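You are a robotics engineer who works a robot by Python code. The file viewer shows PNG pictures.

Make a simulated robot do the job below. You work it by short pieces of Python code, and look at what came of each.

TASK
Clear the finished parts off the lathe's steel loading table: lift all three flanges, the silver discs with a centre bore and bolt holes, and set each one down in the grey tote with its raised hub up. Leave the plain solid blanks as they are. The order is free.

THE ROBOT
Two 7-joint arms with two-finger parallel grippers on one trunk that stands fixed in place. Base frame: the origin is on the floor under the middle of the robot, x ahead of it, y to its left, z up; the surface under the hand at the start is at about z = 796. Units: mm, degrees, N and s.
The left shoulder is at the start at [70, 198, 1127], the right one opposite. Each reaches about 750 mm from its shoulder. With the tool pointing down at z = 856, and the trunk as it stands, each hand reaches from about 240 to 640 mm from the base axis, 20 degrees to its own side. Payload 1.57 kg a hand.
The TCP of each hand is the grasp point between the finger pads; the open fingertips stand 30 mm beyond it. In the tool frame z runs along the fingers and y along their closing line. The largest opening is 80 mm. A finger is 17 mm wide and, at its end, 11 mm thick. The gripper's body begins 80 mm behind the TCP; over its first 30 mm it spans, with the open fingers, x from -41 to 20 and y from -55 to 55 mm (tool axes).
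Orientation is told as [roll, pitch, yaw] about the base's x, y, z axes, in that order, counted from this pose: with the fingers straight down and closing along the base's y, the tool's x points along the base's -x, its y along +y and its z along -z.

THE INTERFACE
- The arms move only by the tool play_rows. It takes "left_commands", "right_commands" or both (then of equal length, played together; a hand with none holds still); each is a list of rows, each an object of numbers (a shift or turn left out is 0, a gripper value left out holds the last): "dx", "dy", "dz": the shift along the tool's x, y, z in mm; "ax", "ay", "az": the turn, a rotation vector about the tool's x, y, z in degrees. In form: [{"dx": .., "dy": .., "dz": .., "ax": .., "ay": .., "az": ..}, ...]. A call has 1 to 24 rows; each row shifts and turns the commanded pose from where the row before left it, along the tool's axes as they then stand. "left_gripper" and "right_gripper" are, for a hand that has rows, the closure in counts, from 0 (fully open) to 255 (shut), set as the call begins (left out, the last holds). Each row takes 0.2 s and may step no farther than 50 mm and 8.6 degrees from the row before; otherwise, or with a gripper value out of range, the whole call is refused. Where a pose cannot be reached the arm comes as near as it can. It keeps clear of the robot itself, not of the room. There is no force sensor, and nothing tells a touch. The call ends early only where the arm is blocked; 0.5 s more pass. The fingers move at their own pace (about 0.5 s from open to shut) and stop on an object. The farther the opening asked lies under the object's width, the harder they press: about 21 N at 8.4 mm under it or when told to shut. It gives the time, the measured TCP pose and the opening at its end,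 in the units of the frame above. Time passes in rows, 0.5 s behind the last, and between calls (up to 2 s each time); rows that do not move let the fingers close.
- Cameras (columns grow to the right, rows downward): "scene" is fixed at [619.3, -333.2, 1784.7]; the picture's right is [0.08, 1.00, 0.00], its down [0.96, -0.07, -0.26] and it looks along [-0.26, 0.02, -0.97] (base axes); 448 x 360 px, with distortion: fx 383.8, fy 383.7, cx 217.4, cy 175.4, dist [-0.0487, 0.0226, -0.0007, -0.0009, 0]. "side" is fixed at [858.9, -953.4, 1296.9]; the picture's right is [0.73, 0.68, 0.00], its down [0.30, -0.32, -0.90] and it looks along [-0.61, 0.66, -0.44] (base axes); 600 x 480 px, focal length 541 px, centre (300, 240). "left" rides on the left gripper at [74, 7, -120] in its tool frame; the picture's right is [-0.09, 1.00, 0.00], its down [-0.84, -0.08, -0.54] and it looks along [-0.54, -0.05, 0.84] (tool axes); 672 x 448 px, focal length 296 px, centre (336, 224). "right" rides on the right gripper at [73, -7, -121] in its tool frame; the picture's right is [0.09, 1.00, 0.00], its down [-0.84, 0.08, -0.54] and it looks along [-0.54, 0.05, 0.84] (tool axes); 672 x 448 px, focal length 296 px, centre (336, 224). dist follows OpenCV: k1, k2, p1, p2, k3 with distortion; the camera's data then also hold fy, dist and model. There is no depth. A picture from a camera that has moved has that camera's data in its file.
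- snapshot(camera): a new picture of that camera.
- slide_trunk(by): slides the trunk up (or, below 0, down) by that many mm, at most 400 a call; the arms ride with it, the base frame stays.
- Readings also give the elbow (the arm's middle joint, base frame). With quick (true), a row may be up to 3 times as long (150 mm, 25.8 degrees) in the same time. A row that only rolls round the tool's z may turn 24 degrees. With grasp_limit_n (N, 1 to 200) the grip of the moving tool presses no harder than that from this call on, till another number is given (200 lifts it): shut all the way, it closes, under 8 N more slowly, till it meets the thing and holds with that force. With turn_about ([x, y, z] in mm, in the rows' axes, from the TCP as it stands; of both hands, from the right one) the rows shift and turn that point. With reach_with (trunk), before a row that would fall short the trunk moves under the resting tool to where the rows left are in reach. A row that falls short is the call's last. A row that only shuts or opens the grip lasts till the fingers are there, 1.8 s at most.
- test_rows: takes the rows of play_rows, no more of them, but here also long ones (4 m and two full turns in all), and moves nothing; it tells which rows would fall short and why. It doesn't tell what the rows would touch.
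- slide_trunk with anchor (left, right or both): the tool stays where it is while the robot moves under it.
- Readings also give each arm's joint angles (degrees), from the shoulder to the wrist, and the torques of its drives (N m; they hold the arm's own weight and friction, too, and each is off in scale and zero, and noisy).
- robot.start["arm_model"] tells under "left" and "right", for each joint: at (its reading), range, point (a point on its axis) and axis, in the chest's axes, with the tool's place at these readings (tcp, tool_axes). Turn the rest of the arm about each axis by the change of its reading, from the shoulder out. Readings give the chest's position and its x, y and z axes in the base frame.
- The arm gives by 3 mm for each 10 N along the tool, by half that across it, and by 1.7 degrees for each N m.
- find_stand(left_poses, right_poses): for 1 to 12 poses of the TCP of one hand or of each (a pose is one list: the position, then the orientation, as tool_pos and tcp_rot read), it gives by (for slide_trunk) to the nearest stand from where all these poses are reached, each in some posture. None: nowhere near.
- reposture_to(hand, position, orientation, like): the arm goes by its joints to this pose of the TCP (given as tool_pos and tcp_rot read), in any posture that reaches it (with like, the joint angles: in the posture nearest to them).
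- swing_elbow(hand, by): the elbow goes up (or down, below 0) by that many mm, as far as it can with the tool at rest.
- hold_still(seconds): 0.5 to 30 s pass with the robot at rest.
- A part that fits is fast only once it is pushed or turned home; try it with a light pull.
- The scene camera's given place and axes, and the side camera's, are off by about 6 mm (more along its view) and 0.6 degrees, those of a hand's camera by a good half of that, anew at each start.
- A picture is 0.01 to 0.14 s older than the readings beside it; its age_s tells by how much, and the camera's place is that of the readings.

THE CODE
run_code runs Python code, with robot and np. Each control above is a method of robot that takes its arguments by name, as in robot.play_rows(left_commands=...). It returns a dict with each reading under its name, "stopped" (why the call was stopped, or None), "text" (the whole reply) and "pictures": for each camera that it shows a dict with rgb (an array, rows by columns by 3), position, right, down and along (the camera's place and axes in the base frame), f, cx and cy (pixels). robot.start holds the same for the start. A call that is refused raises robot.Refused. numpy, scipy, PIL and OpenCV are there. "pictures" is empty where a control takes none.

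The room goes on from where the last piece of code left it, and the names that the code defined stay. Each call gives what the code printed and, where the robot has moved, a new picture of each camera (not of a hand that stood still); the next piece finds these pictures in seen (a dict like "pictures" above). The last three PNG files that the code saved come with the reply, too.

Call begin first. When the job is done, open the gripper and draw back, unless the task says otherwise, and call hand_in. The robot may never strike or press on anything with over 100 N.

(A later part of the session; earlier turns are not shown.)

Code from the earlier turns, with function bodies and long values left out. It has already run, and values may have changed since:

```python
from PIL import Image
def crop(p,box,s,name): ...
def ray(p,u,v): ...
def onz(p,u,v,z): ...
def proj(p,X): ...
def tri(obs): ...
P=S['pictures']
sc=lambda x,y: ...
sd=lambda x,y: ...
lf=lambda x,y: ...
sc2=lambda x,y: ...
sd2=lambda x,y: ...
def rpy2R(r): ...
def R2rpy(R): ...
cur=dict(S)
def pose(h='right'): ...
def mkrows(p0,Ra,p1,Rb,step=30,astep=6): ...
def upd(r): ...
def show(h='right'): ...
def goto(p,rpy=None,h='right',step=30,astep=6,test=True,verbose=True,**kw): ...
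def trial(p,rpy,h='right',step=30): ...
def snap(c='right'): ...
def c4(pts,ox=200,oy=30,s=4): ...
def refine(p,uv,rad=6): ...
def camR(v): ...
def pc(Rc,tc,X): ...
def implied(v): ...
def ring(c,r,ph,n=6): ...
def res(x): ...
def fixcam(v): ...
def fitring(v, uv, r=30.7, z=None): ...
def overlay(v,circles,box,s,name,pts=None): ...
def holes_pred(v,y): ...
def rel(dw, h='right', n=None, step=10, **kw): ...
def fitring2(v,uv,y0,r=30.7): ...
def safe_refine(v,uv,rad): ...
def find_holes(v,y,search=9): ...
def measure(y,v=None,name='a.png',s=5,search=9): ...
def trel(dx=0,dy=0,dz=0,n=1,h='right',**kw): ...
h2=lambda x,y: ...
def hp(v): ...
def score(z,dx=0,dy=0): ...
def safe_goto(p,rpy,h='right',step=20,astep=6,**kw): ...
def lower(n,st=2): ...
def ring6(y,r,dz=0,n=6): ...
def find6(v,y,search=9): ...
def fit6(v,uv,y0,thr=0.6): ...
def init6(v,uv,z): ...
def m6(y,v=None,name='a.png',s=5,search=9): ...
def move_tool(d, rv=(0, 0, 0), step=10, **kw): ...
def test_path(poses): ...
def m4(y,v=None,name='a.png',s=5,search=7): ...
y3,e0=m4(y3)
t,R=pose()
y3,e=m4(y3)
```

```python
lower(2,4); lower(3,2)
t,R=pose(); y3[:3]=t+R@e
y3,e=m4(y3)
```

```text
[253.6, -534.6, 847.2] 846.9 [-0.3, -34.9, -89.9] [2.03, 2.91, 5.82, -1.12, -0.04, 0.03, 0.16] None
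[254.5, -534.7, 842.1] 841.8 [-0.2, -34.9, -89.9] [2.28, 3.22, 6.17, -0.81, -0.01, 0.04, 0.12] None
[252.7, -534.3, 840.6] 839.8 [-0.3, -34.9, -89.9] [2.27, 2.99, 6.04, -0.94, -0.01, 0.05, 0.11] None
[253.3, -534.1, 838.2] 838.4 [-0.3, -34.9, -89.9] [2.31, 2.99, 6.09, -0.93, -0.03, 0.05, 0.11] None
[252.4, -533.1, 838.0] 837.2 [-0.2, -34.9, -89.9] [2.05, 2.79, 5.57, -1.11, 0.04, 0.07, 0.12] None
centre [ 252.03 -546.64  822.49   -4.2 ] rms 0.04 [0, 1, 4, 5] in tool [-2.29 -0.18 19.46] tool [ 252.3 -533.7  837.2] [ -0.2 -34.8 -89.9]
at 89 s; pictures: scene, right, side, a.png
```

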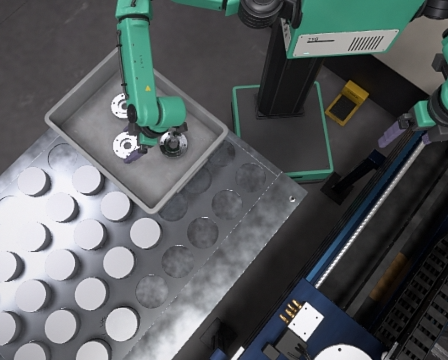

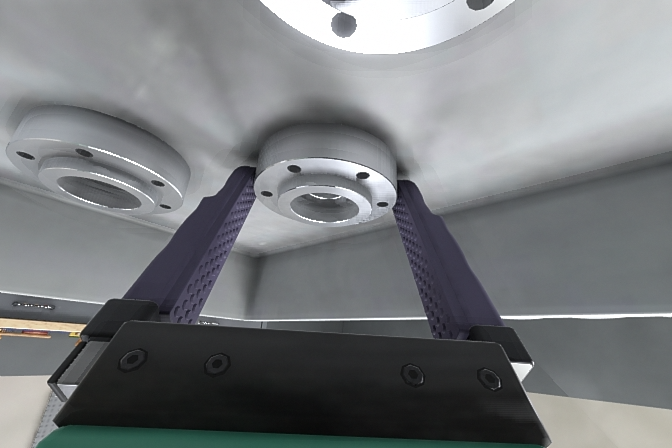

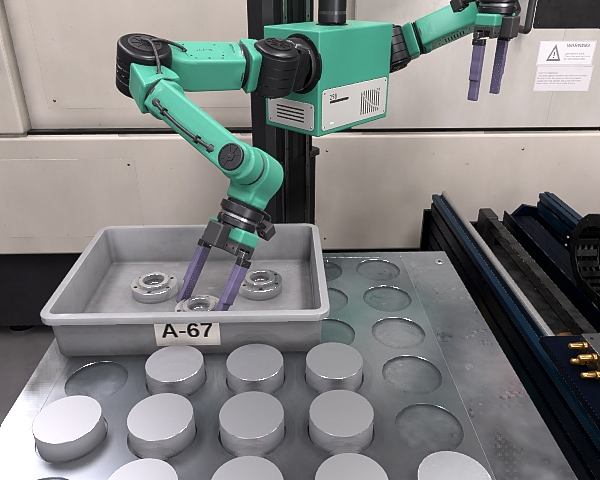

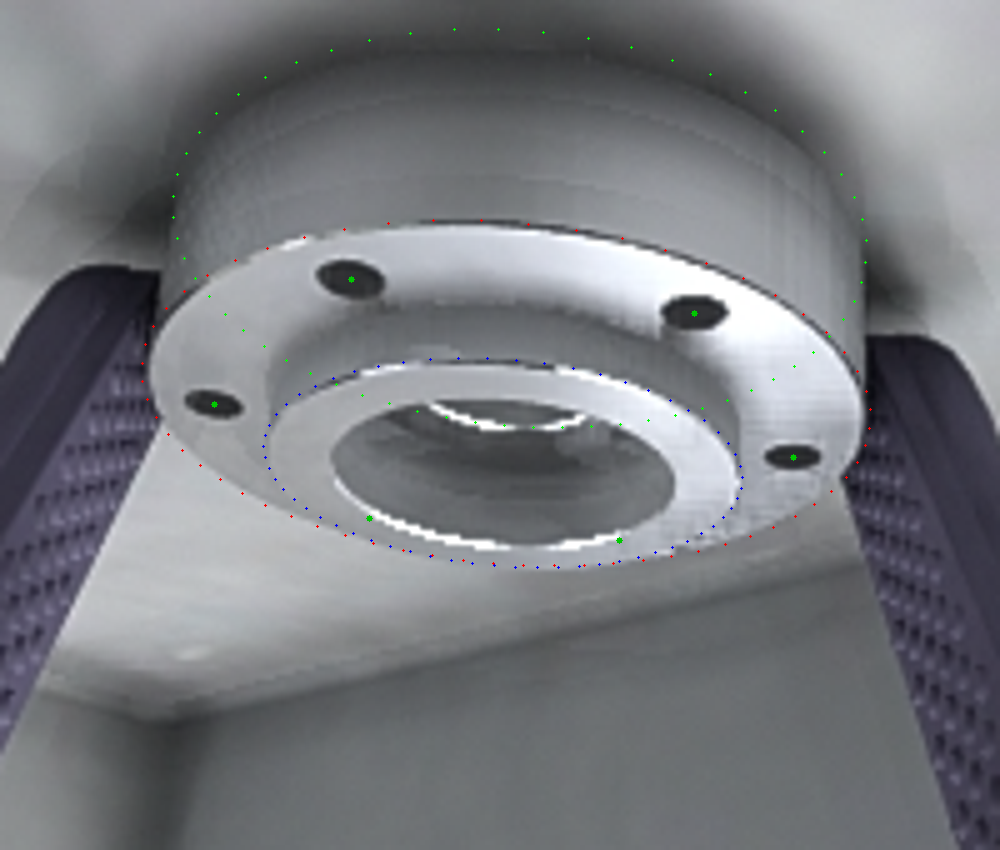

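```python
lower(1,1.5)
assert cur['right_tool_pos'][2]>835.5
rel([0,0,1.0])
trel(0,0,0,3,right_gripper=0)
y3,e=m4(y3)
rel([0,0,30],step=6)
y3,e=m4(y3,name='b.png')
safe_goto([253,-530,985],[0,-35,-90],step=20)
```

```text
[252.4, -532.9, 837.9] 836.9 [0.0, -35.0, -90.1] [0.87, 1.38, 3.65, -0.45, 0.8, -0.26, 0.16] None
right [252.4, -533.0, 837.9] [0.0, -35.0, -90.1] w 75.5 q [71.1, 112.9, -93.2, 114.8, -128.7, 73.5, -75.4] tq [1.39, 3.39, 5.24, -0.76, 0.25, -0.05, 0.01] elb [3.3, -438.1, 1150.0] chest [1.3, -1.4, 1127.6] stopped None
right [253.1, -534.3, 836.7] [-0.2, -34.9, -90.1] w 79.9 q [71.0, 112.9, -93.3, 114.8, -128.7, 73.3, -75.4] tq [2.35, 2.77, 5.61, -0.95, 0.16, 0.03, 0.09] elb [3.3, -438.1, 1150.0] chest [2.2, -1.0, 1126.1] stopped None
centre [ 252.6  -546.31  821.4    -4.2 ] rms 0.1 [0, 1, 4, 5] in tool [-2.64 -0.07 18.21] tool [ 252.7 -533.7  834.8] [ -0.2 -35.  -89.9]
right [253.7, -533.6, 866.7] [-0.1, -34.9, -90.0] w 79.9 q [71.6, 116.0, -88.2, 116.9, -125.5, 76.9, -79.4] tq [2.27, 2.53, 5.74, -0.99, 0.13, 0.1, 0.13] elb [-6.7, -436.0, 1155.7] chest [2.1, -1.0, 1126.1] stopped None
centre [ 253.56 -547.53  822.26   -4.2 ] rms 0.09 [0, 1, 4, 5] in tool [14.11 -1.32 43.28] tool [ 254.9 -534.3  865.8] [ -0.1 -35.  -89.9]
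right [252.7, -529.9, 984.6] [-0.1, -34.8, -90.1] w 79.9 q [76.9, 121.8, -68.7, 119.4, -114.0, 94.0, -93.6] tq [1.05, 2.33, 5.75, -1.56, 0.05, -0.09, 0.15] elb [-34.9, -426.2, 1160.0] chest [1.8, -0.6, 1124.4] stopped None
at 94 s; pictures: scene, right, side, a.png, b.png
```

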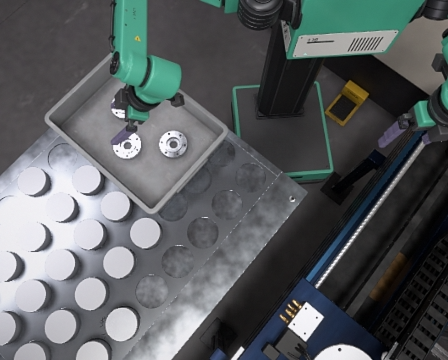

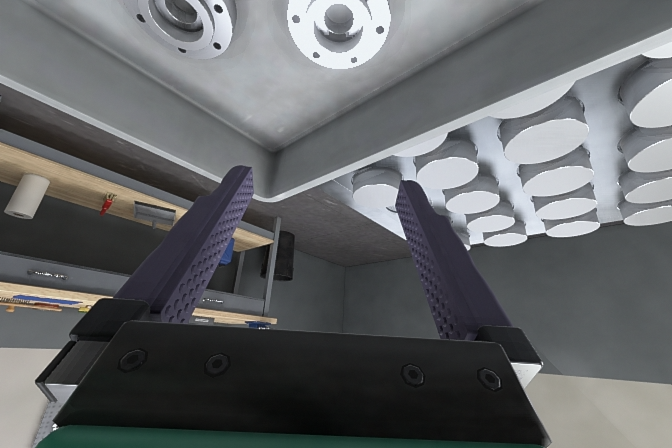

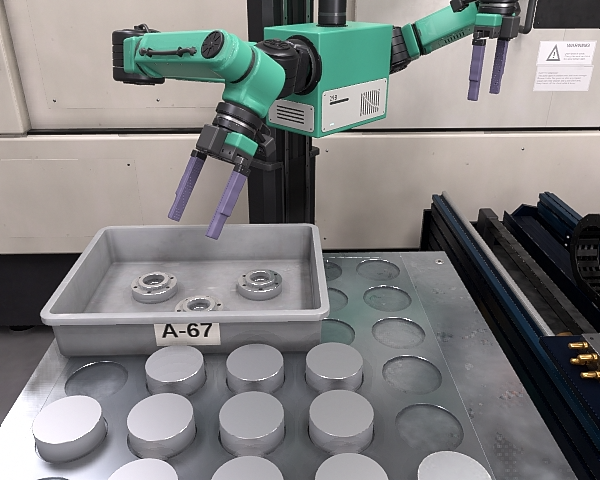

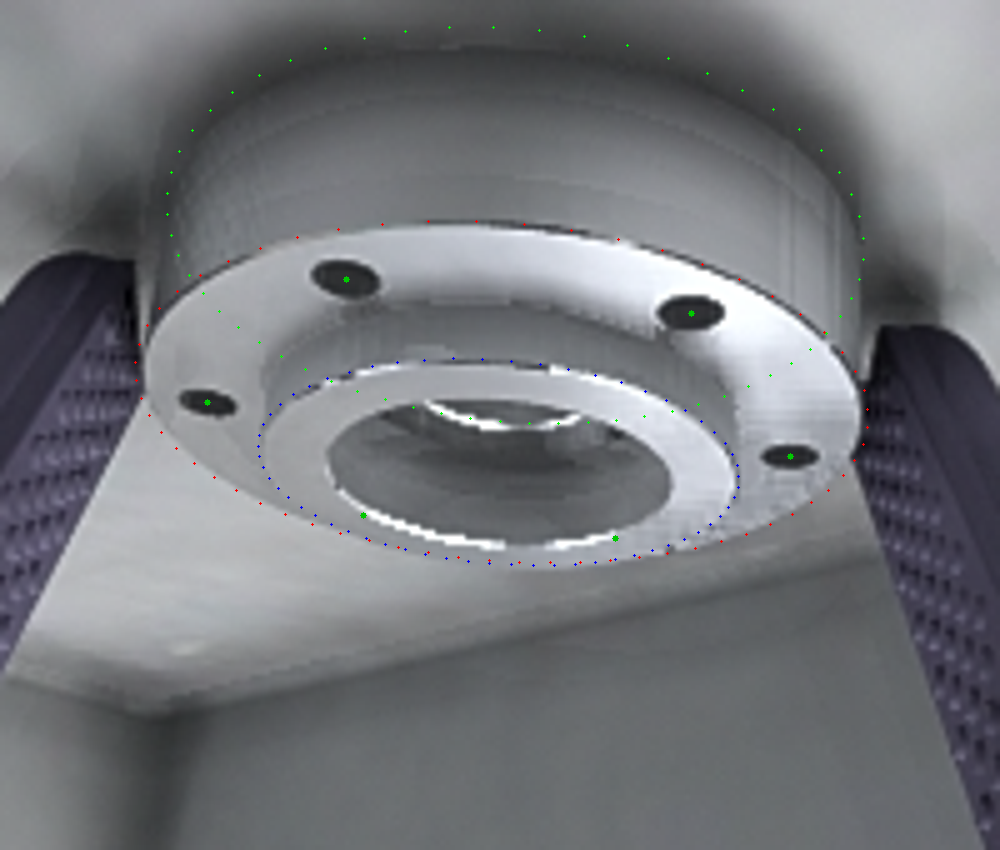

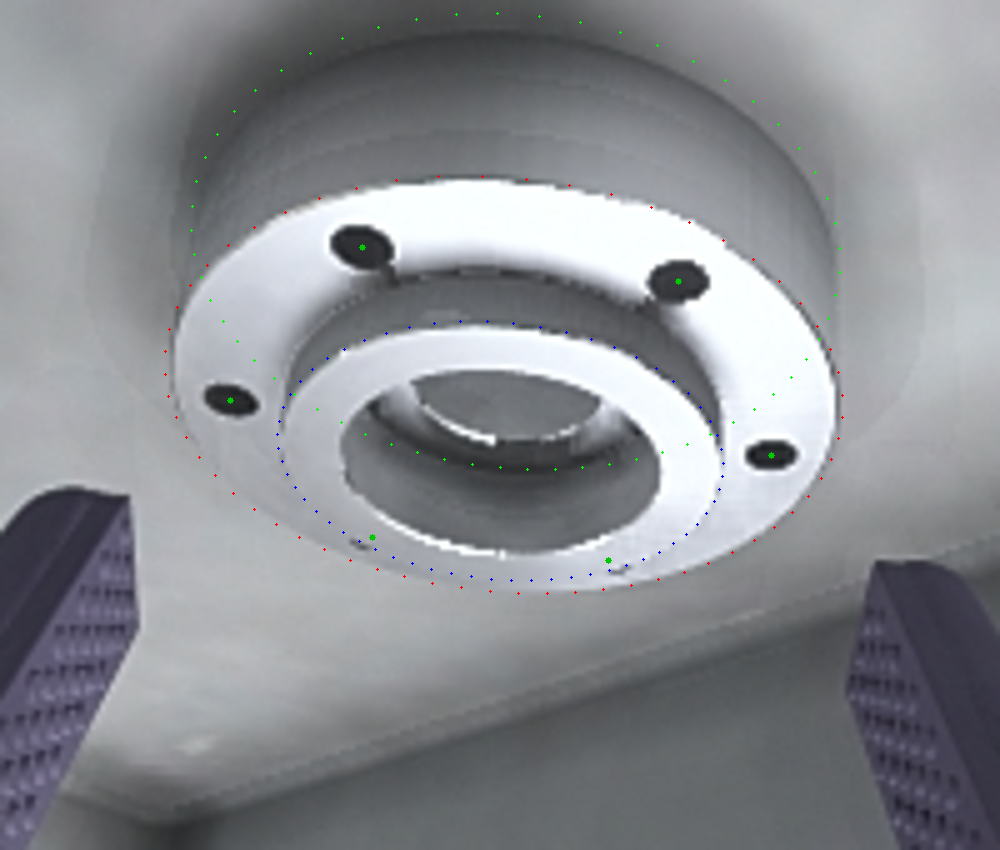

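```python
safe_goto([270,-440,1030],[0,0,-60],step=25)
v=snap(); Image.fromarray(v['rgb']).resize((1344,896),Image.BICUBIC).save('a.png')
safe_goto([330,-300,1060],[0,0,-45],step=30)
upd(robot.hold_still(seconds=3))
s1=snap('scene'); s2=snap('side')
Image.fromarray(np.hstack([P['scene']['rgb'],s1['rgb']])).resize((1792,720),Image.BICUBIC).save('b.png')
Image.fromarray(np.vstack([P['side']['rgb'][200:],s2['rgb'][200:]])).resize((1200,1120),Image.BICUBIC).save('c.png')
```

```text
right [270.5, -438.5, 1029.0] [-0.2, -0.2, -59.9] w 79.9 q [70.5, 116.0, -55.8, 104.9, -77.7, 103.6, -127.2] tq [2.71, 3.22, 5.92, -2.02, 0.8, -0.05, 0.1] elb [-8.2, -432.8, 1166.0] chest [2.1, -0.7, 1124.1] stopped None
right [330.0, -300.0, 1061.2] [0.1, 0.1, -44.7] w 79.9 q [13.6, 114.2, 1.4, 111.2, -62.2, 95.4, -115.4] tq [5.5, 5.85, 5.33, -3.04, 0.82, -0.09, 0.15] elb [72.0, -427.0, 1233.6] chest [2.6, -2.9, 1125.1] stopped None
at 101 s; pictures: scene, right, side, a.png, b.png, c.png
```

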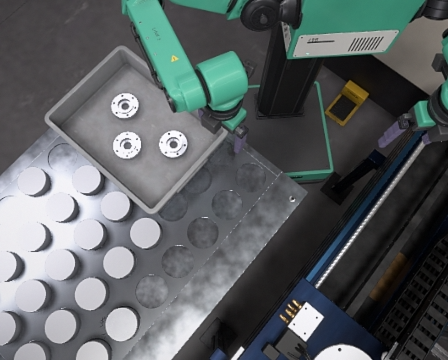

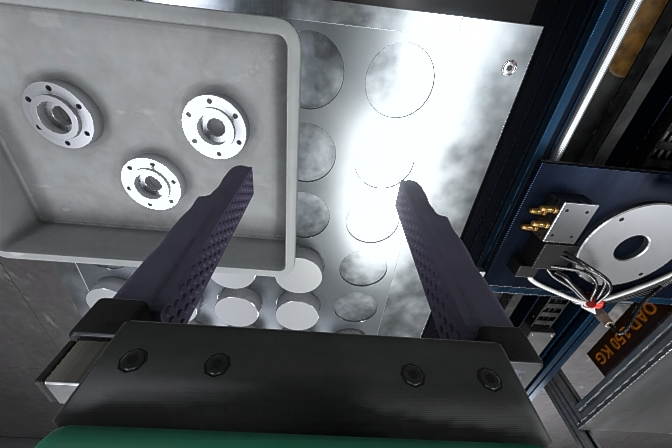

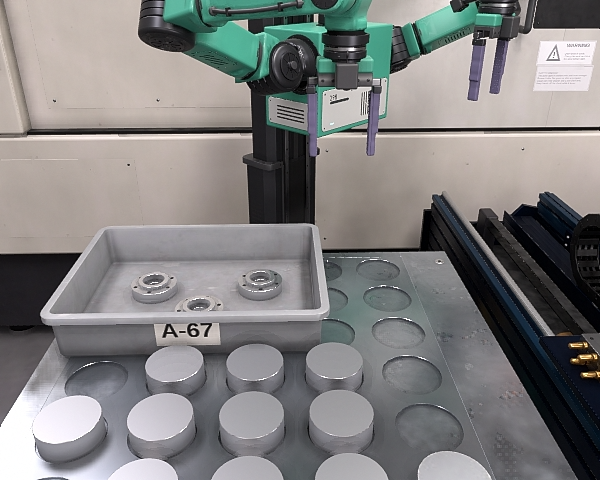

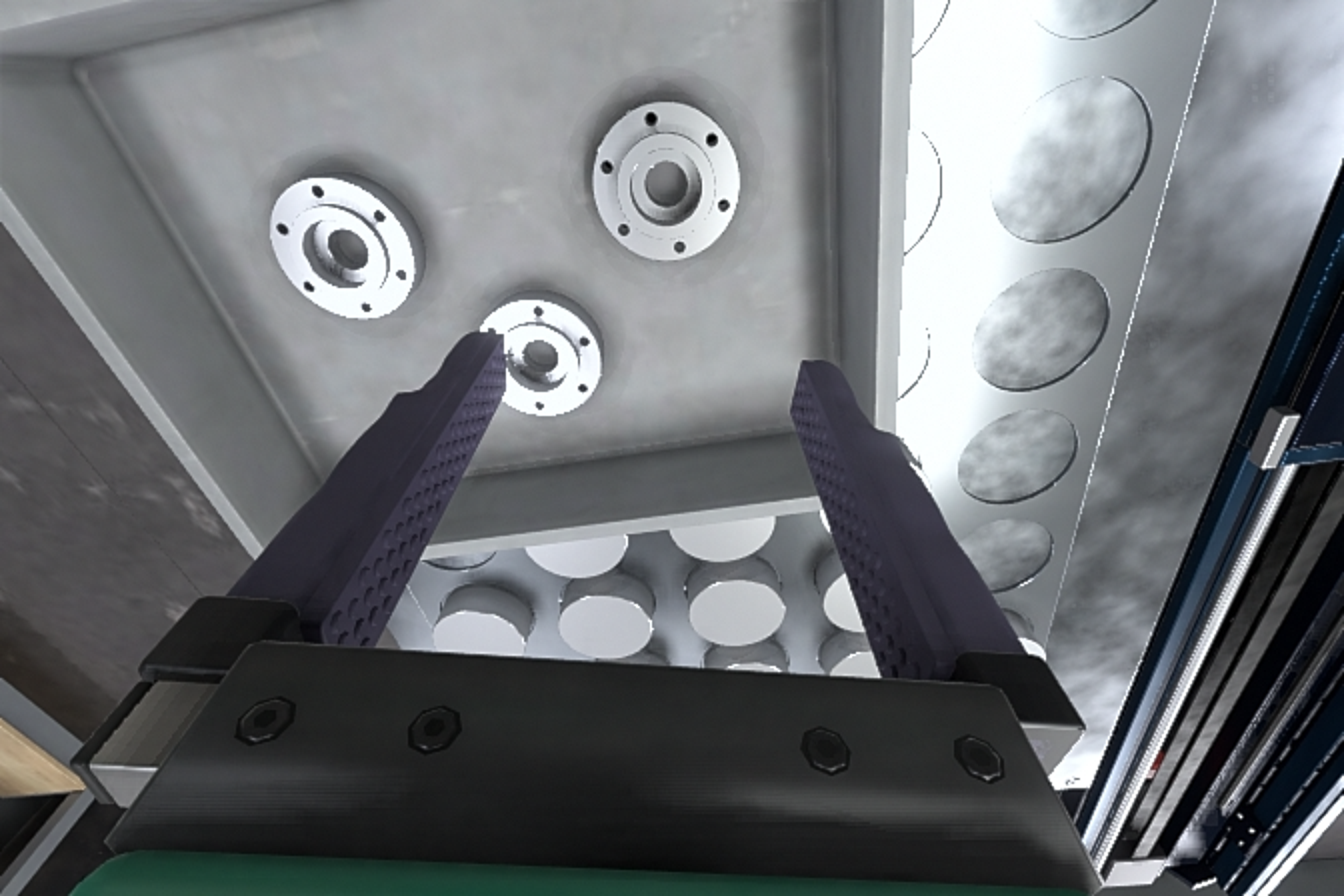

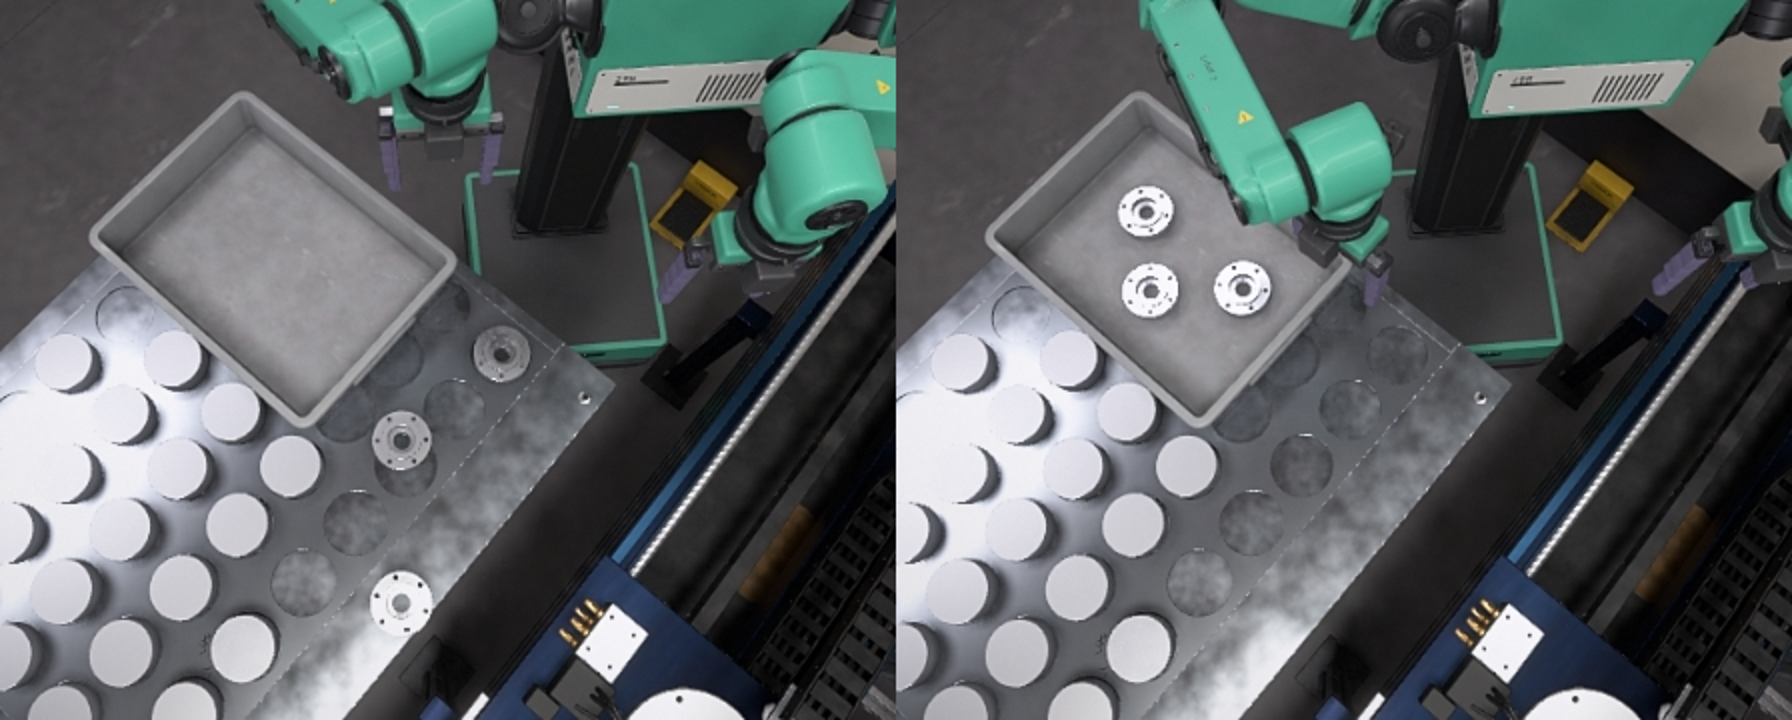

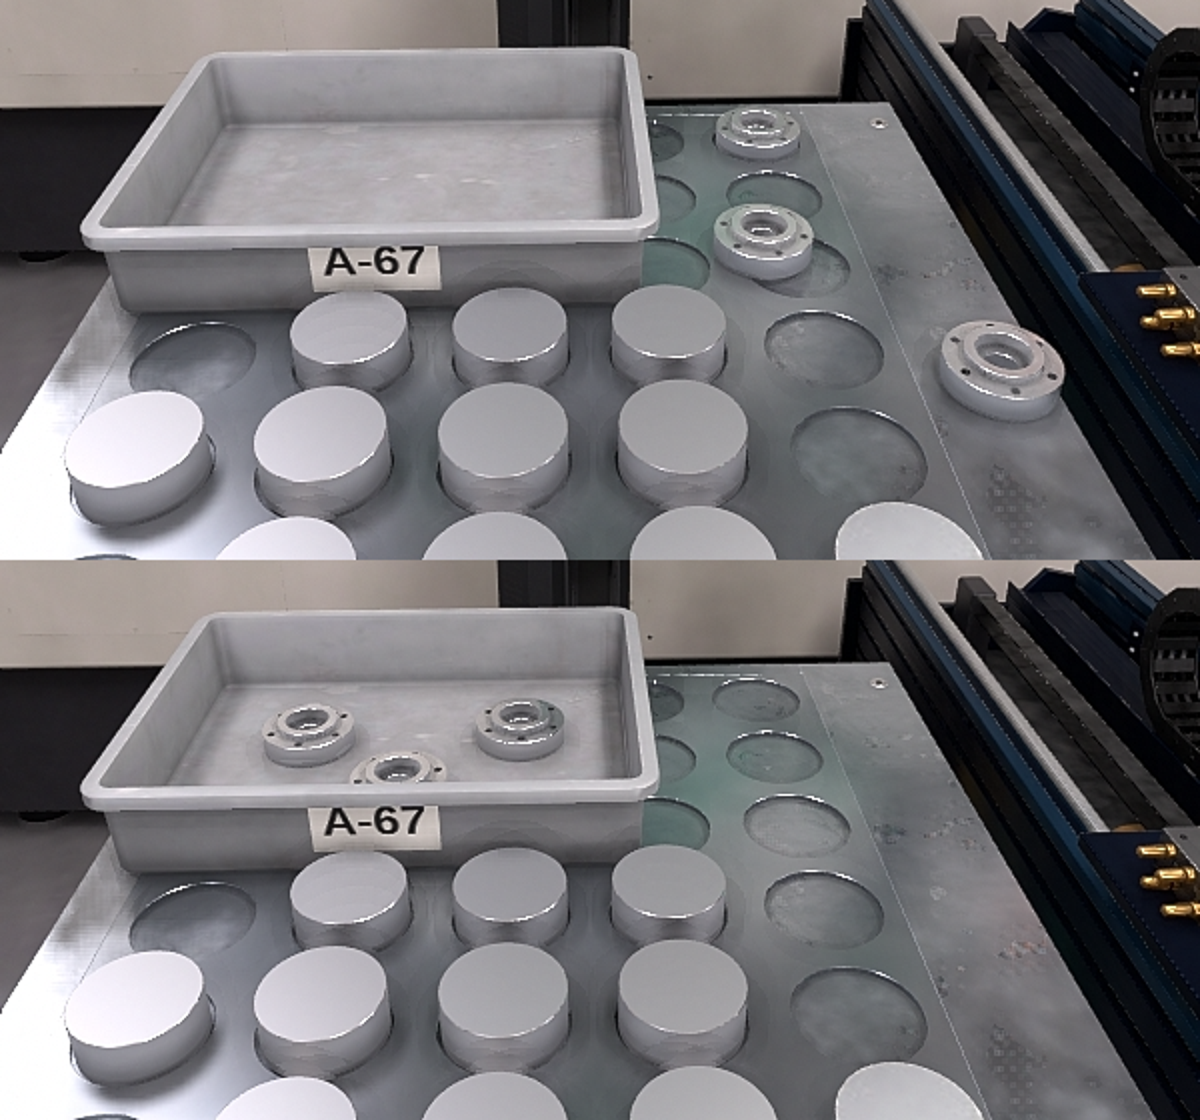

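Request:
hand_in()

```text
Handed in.
```

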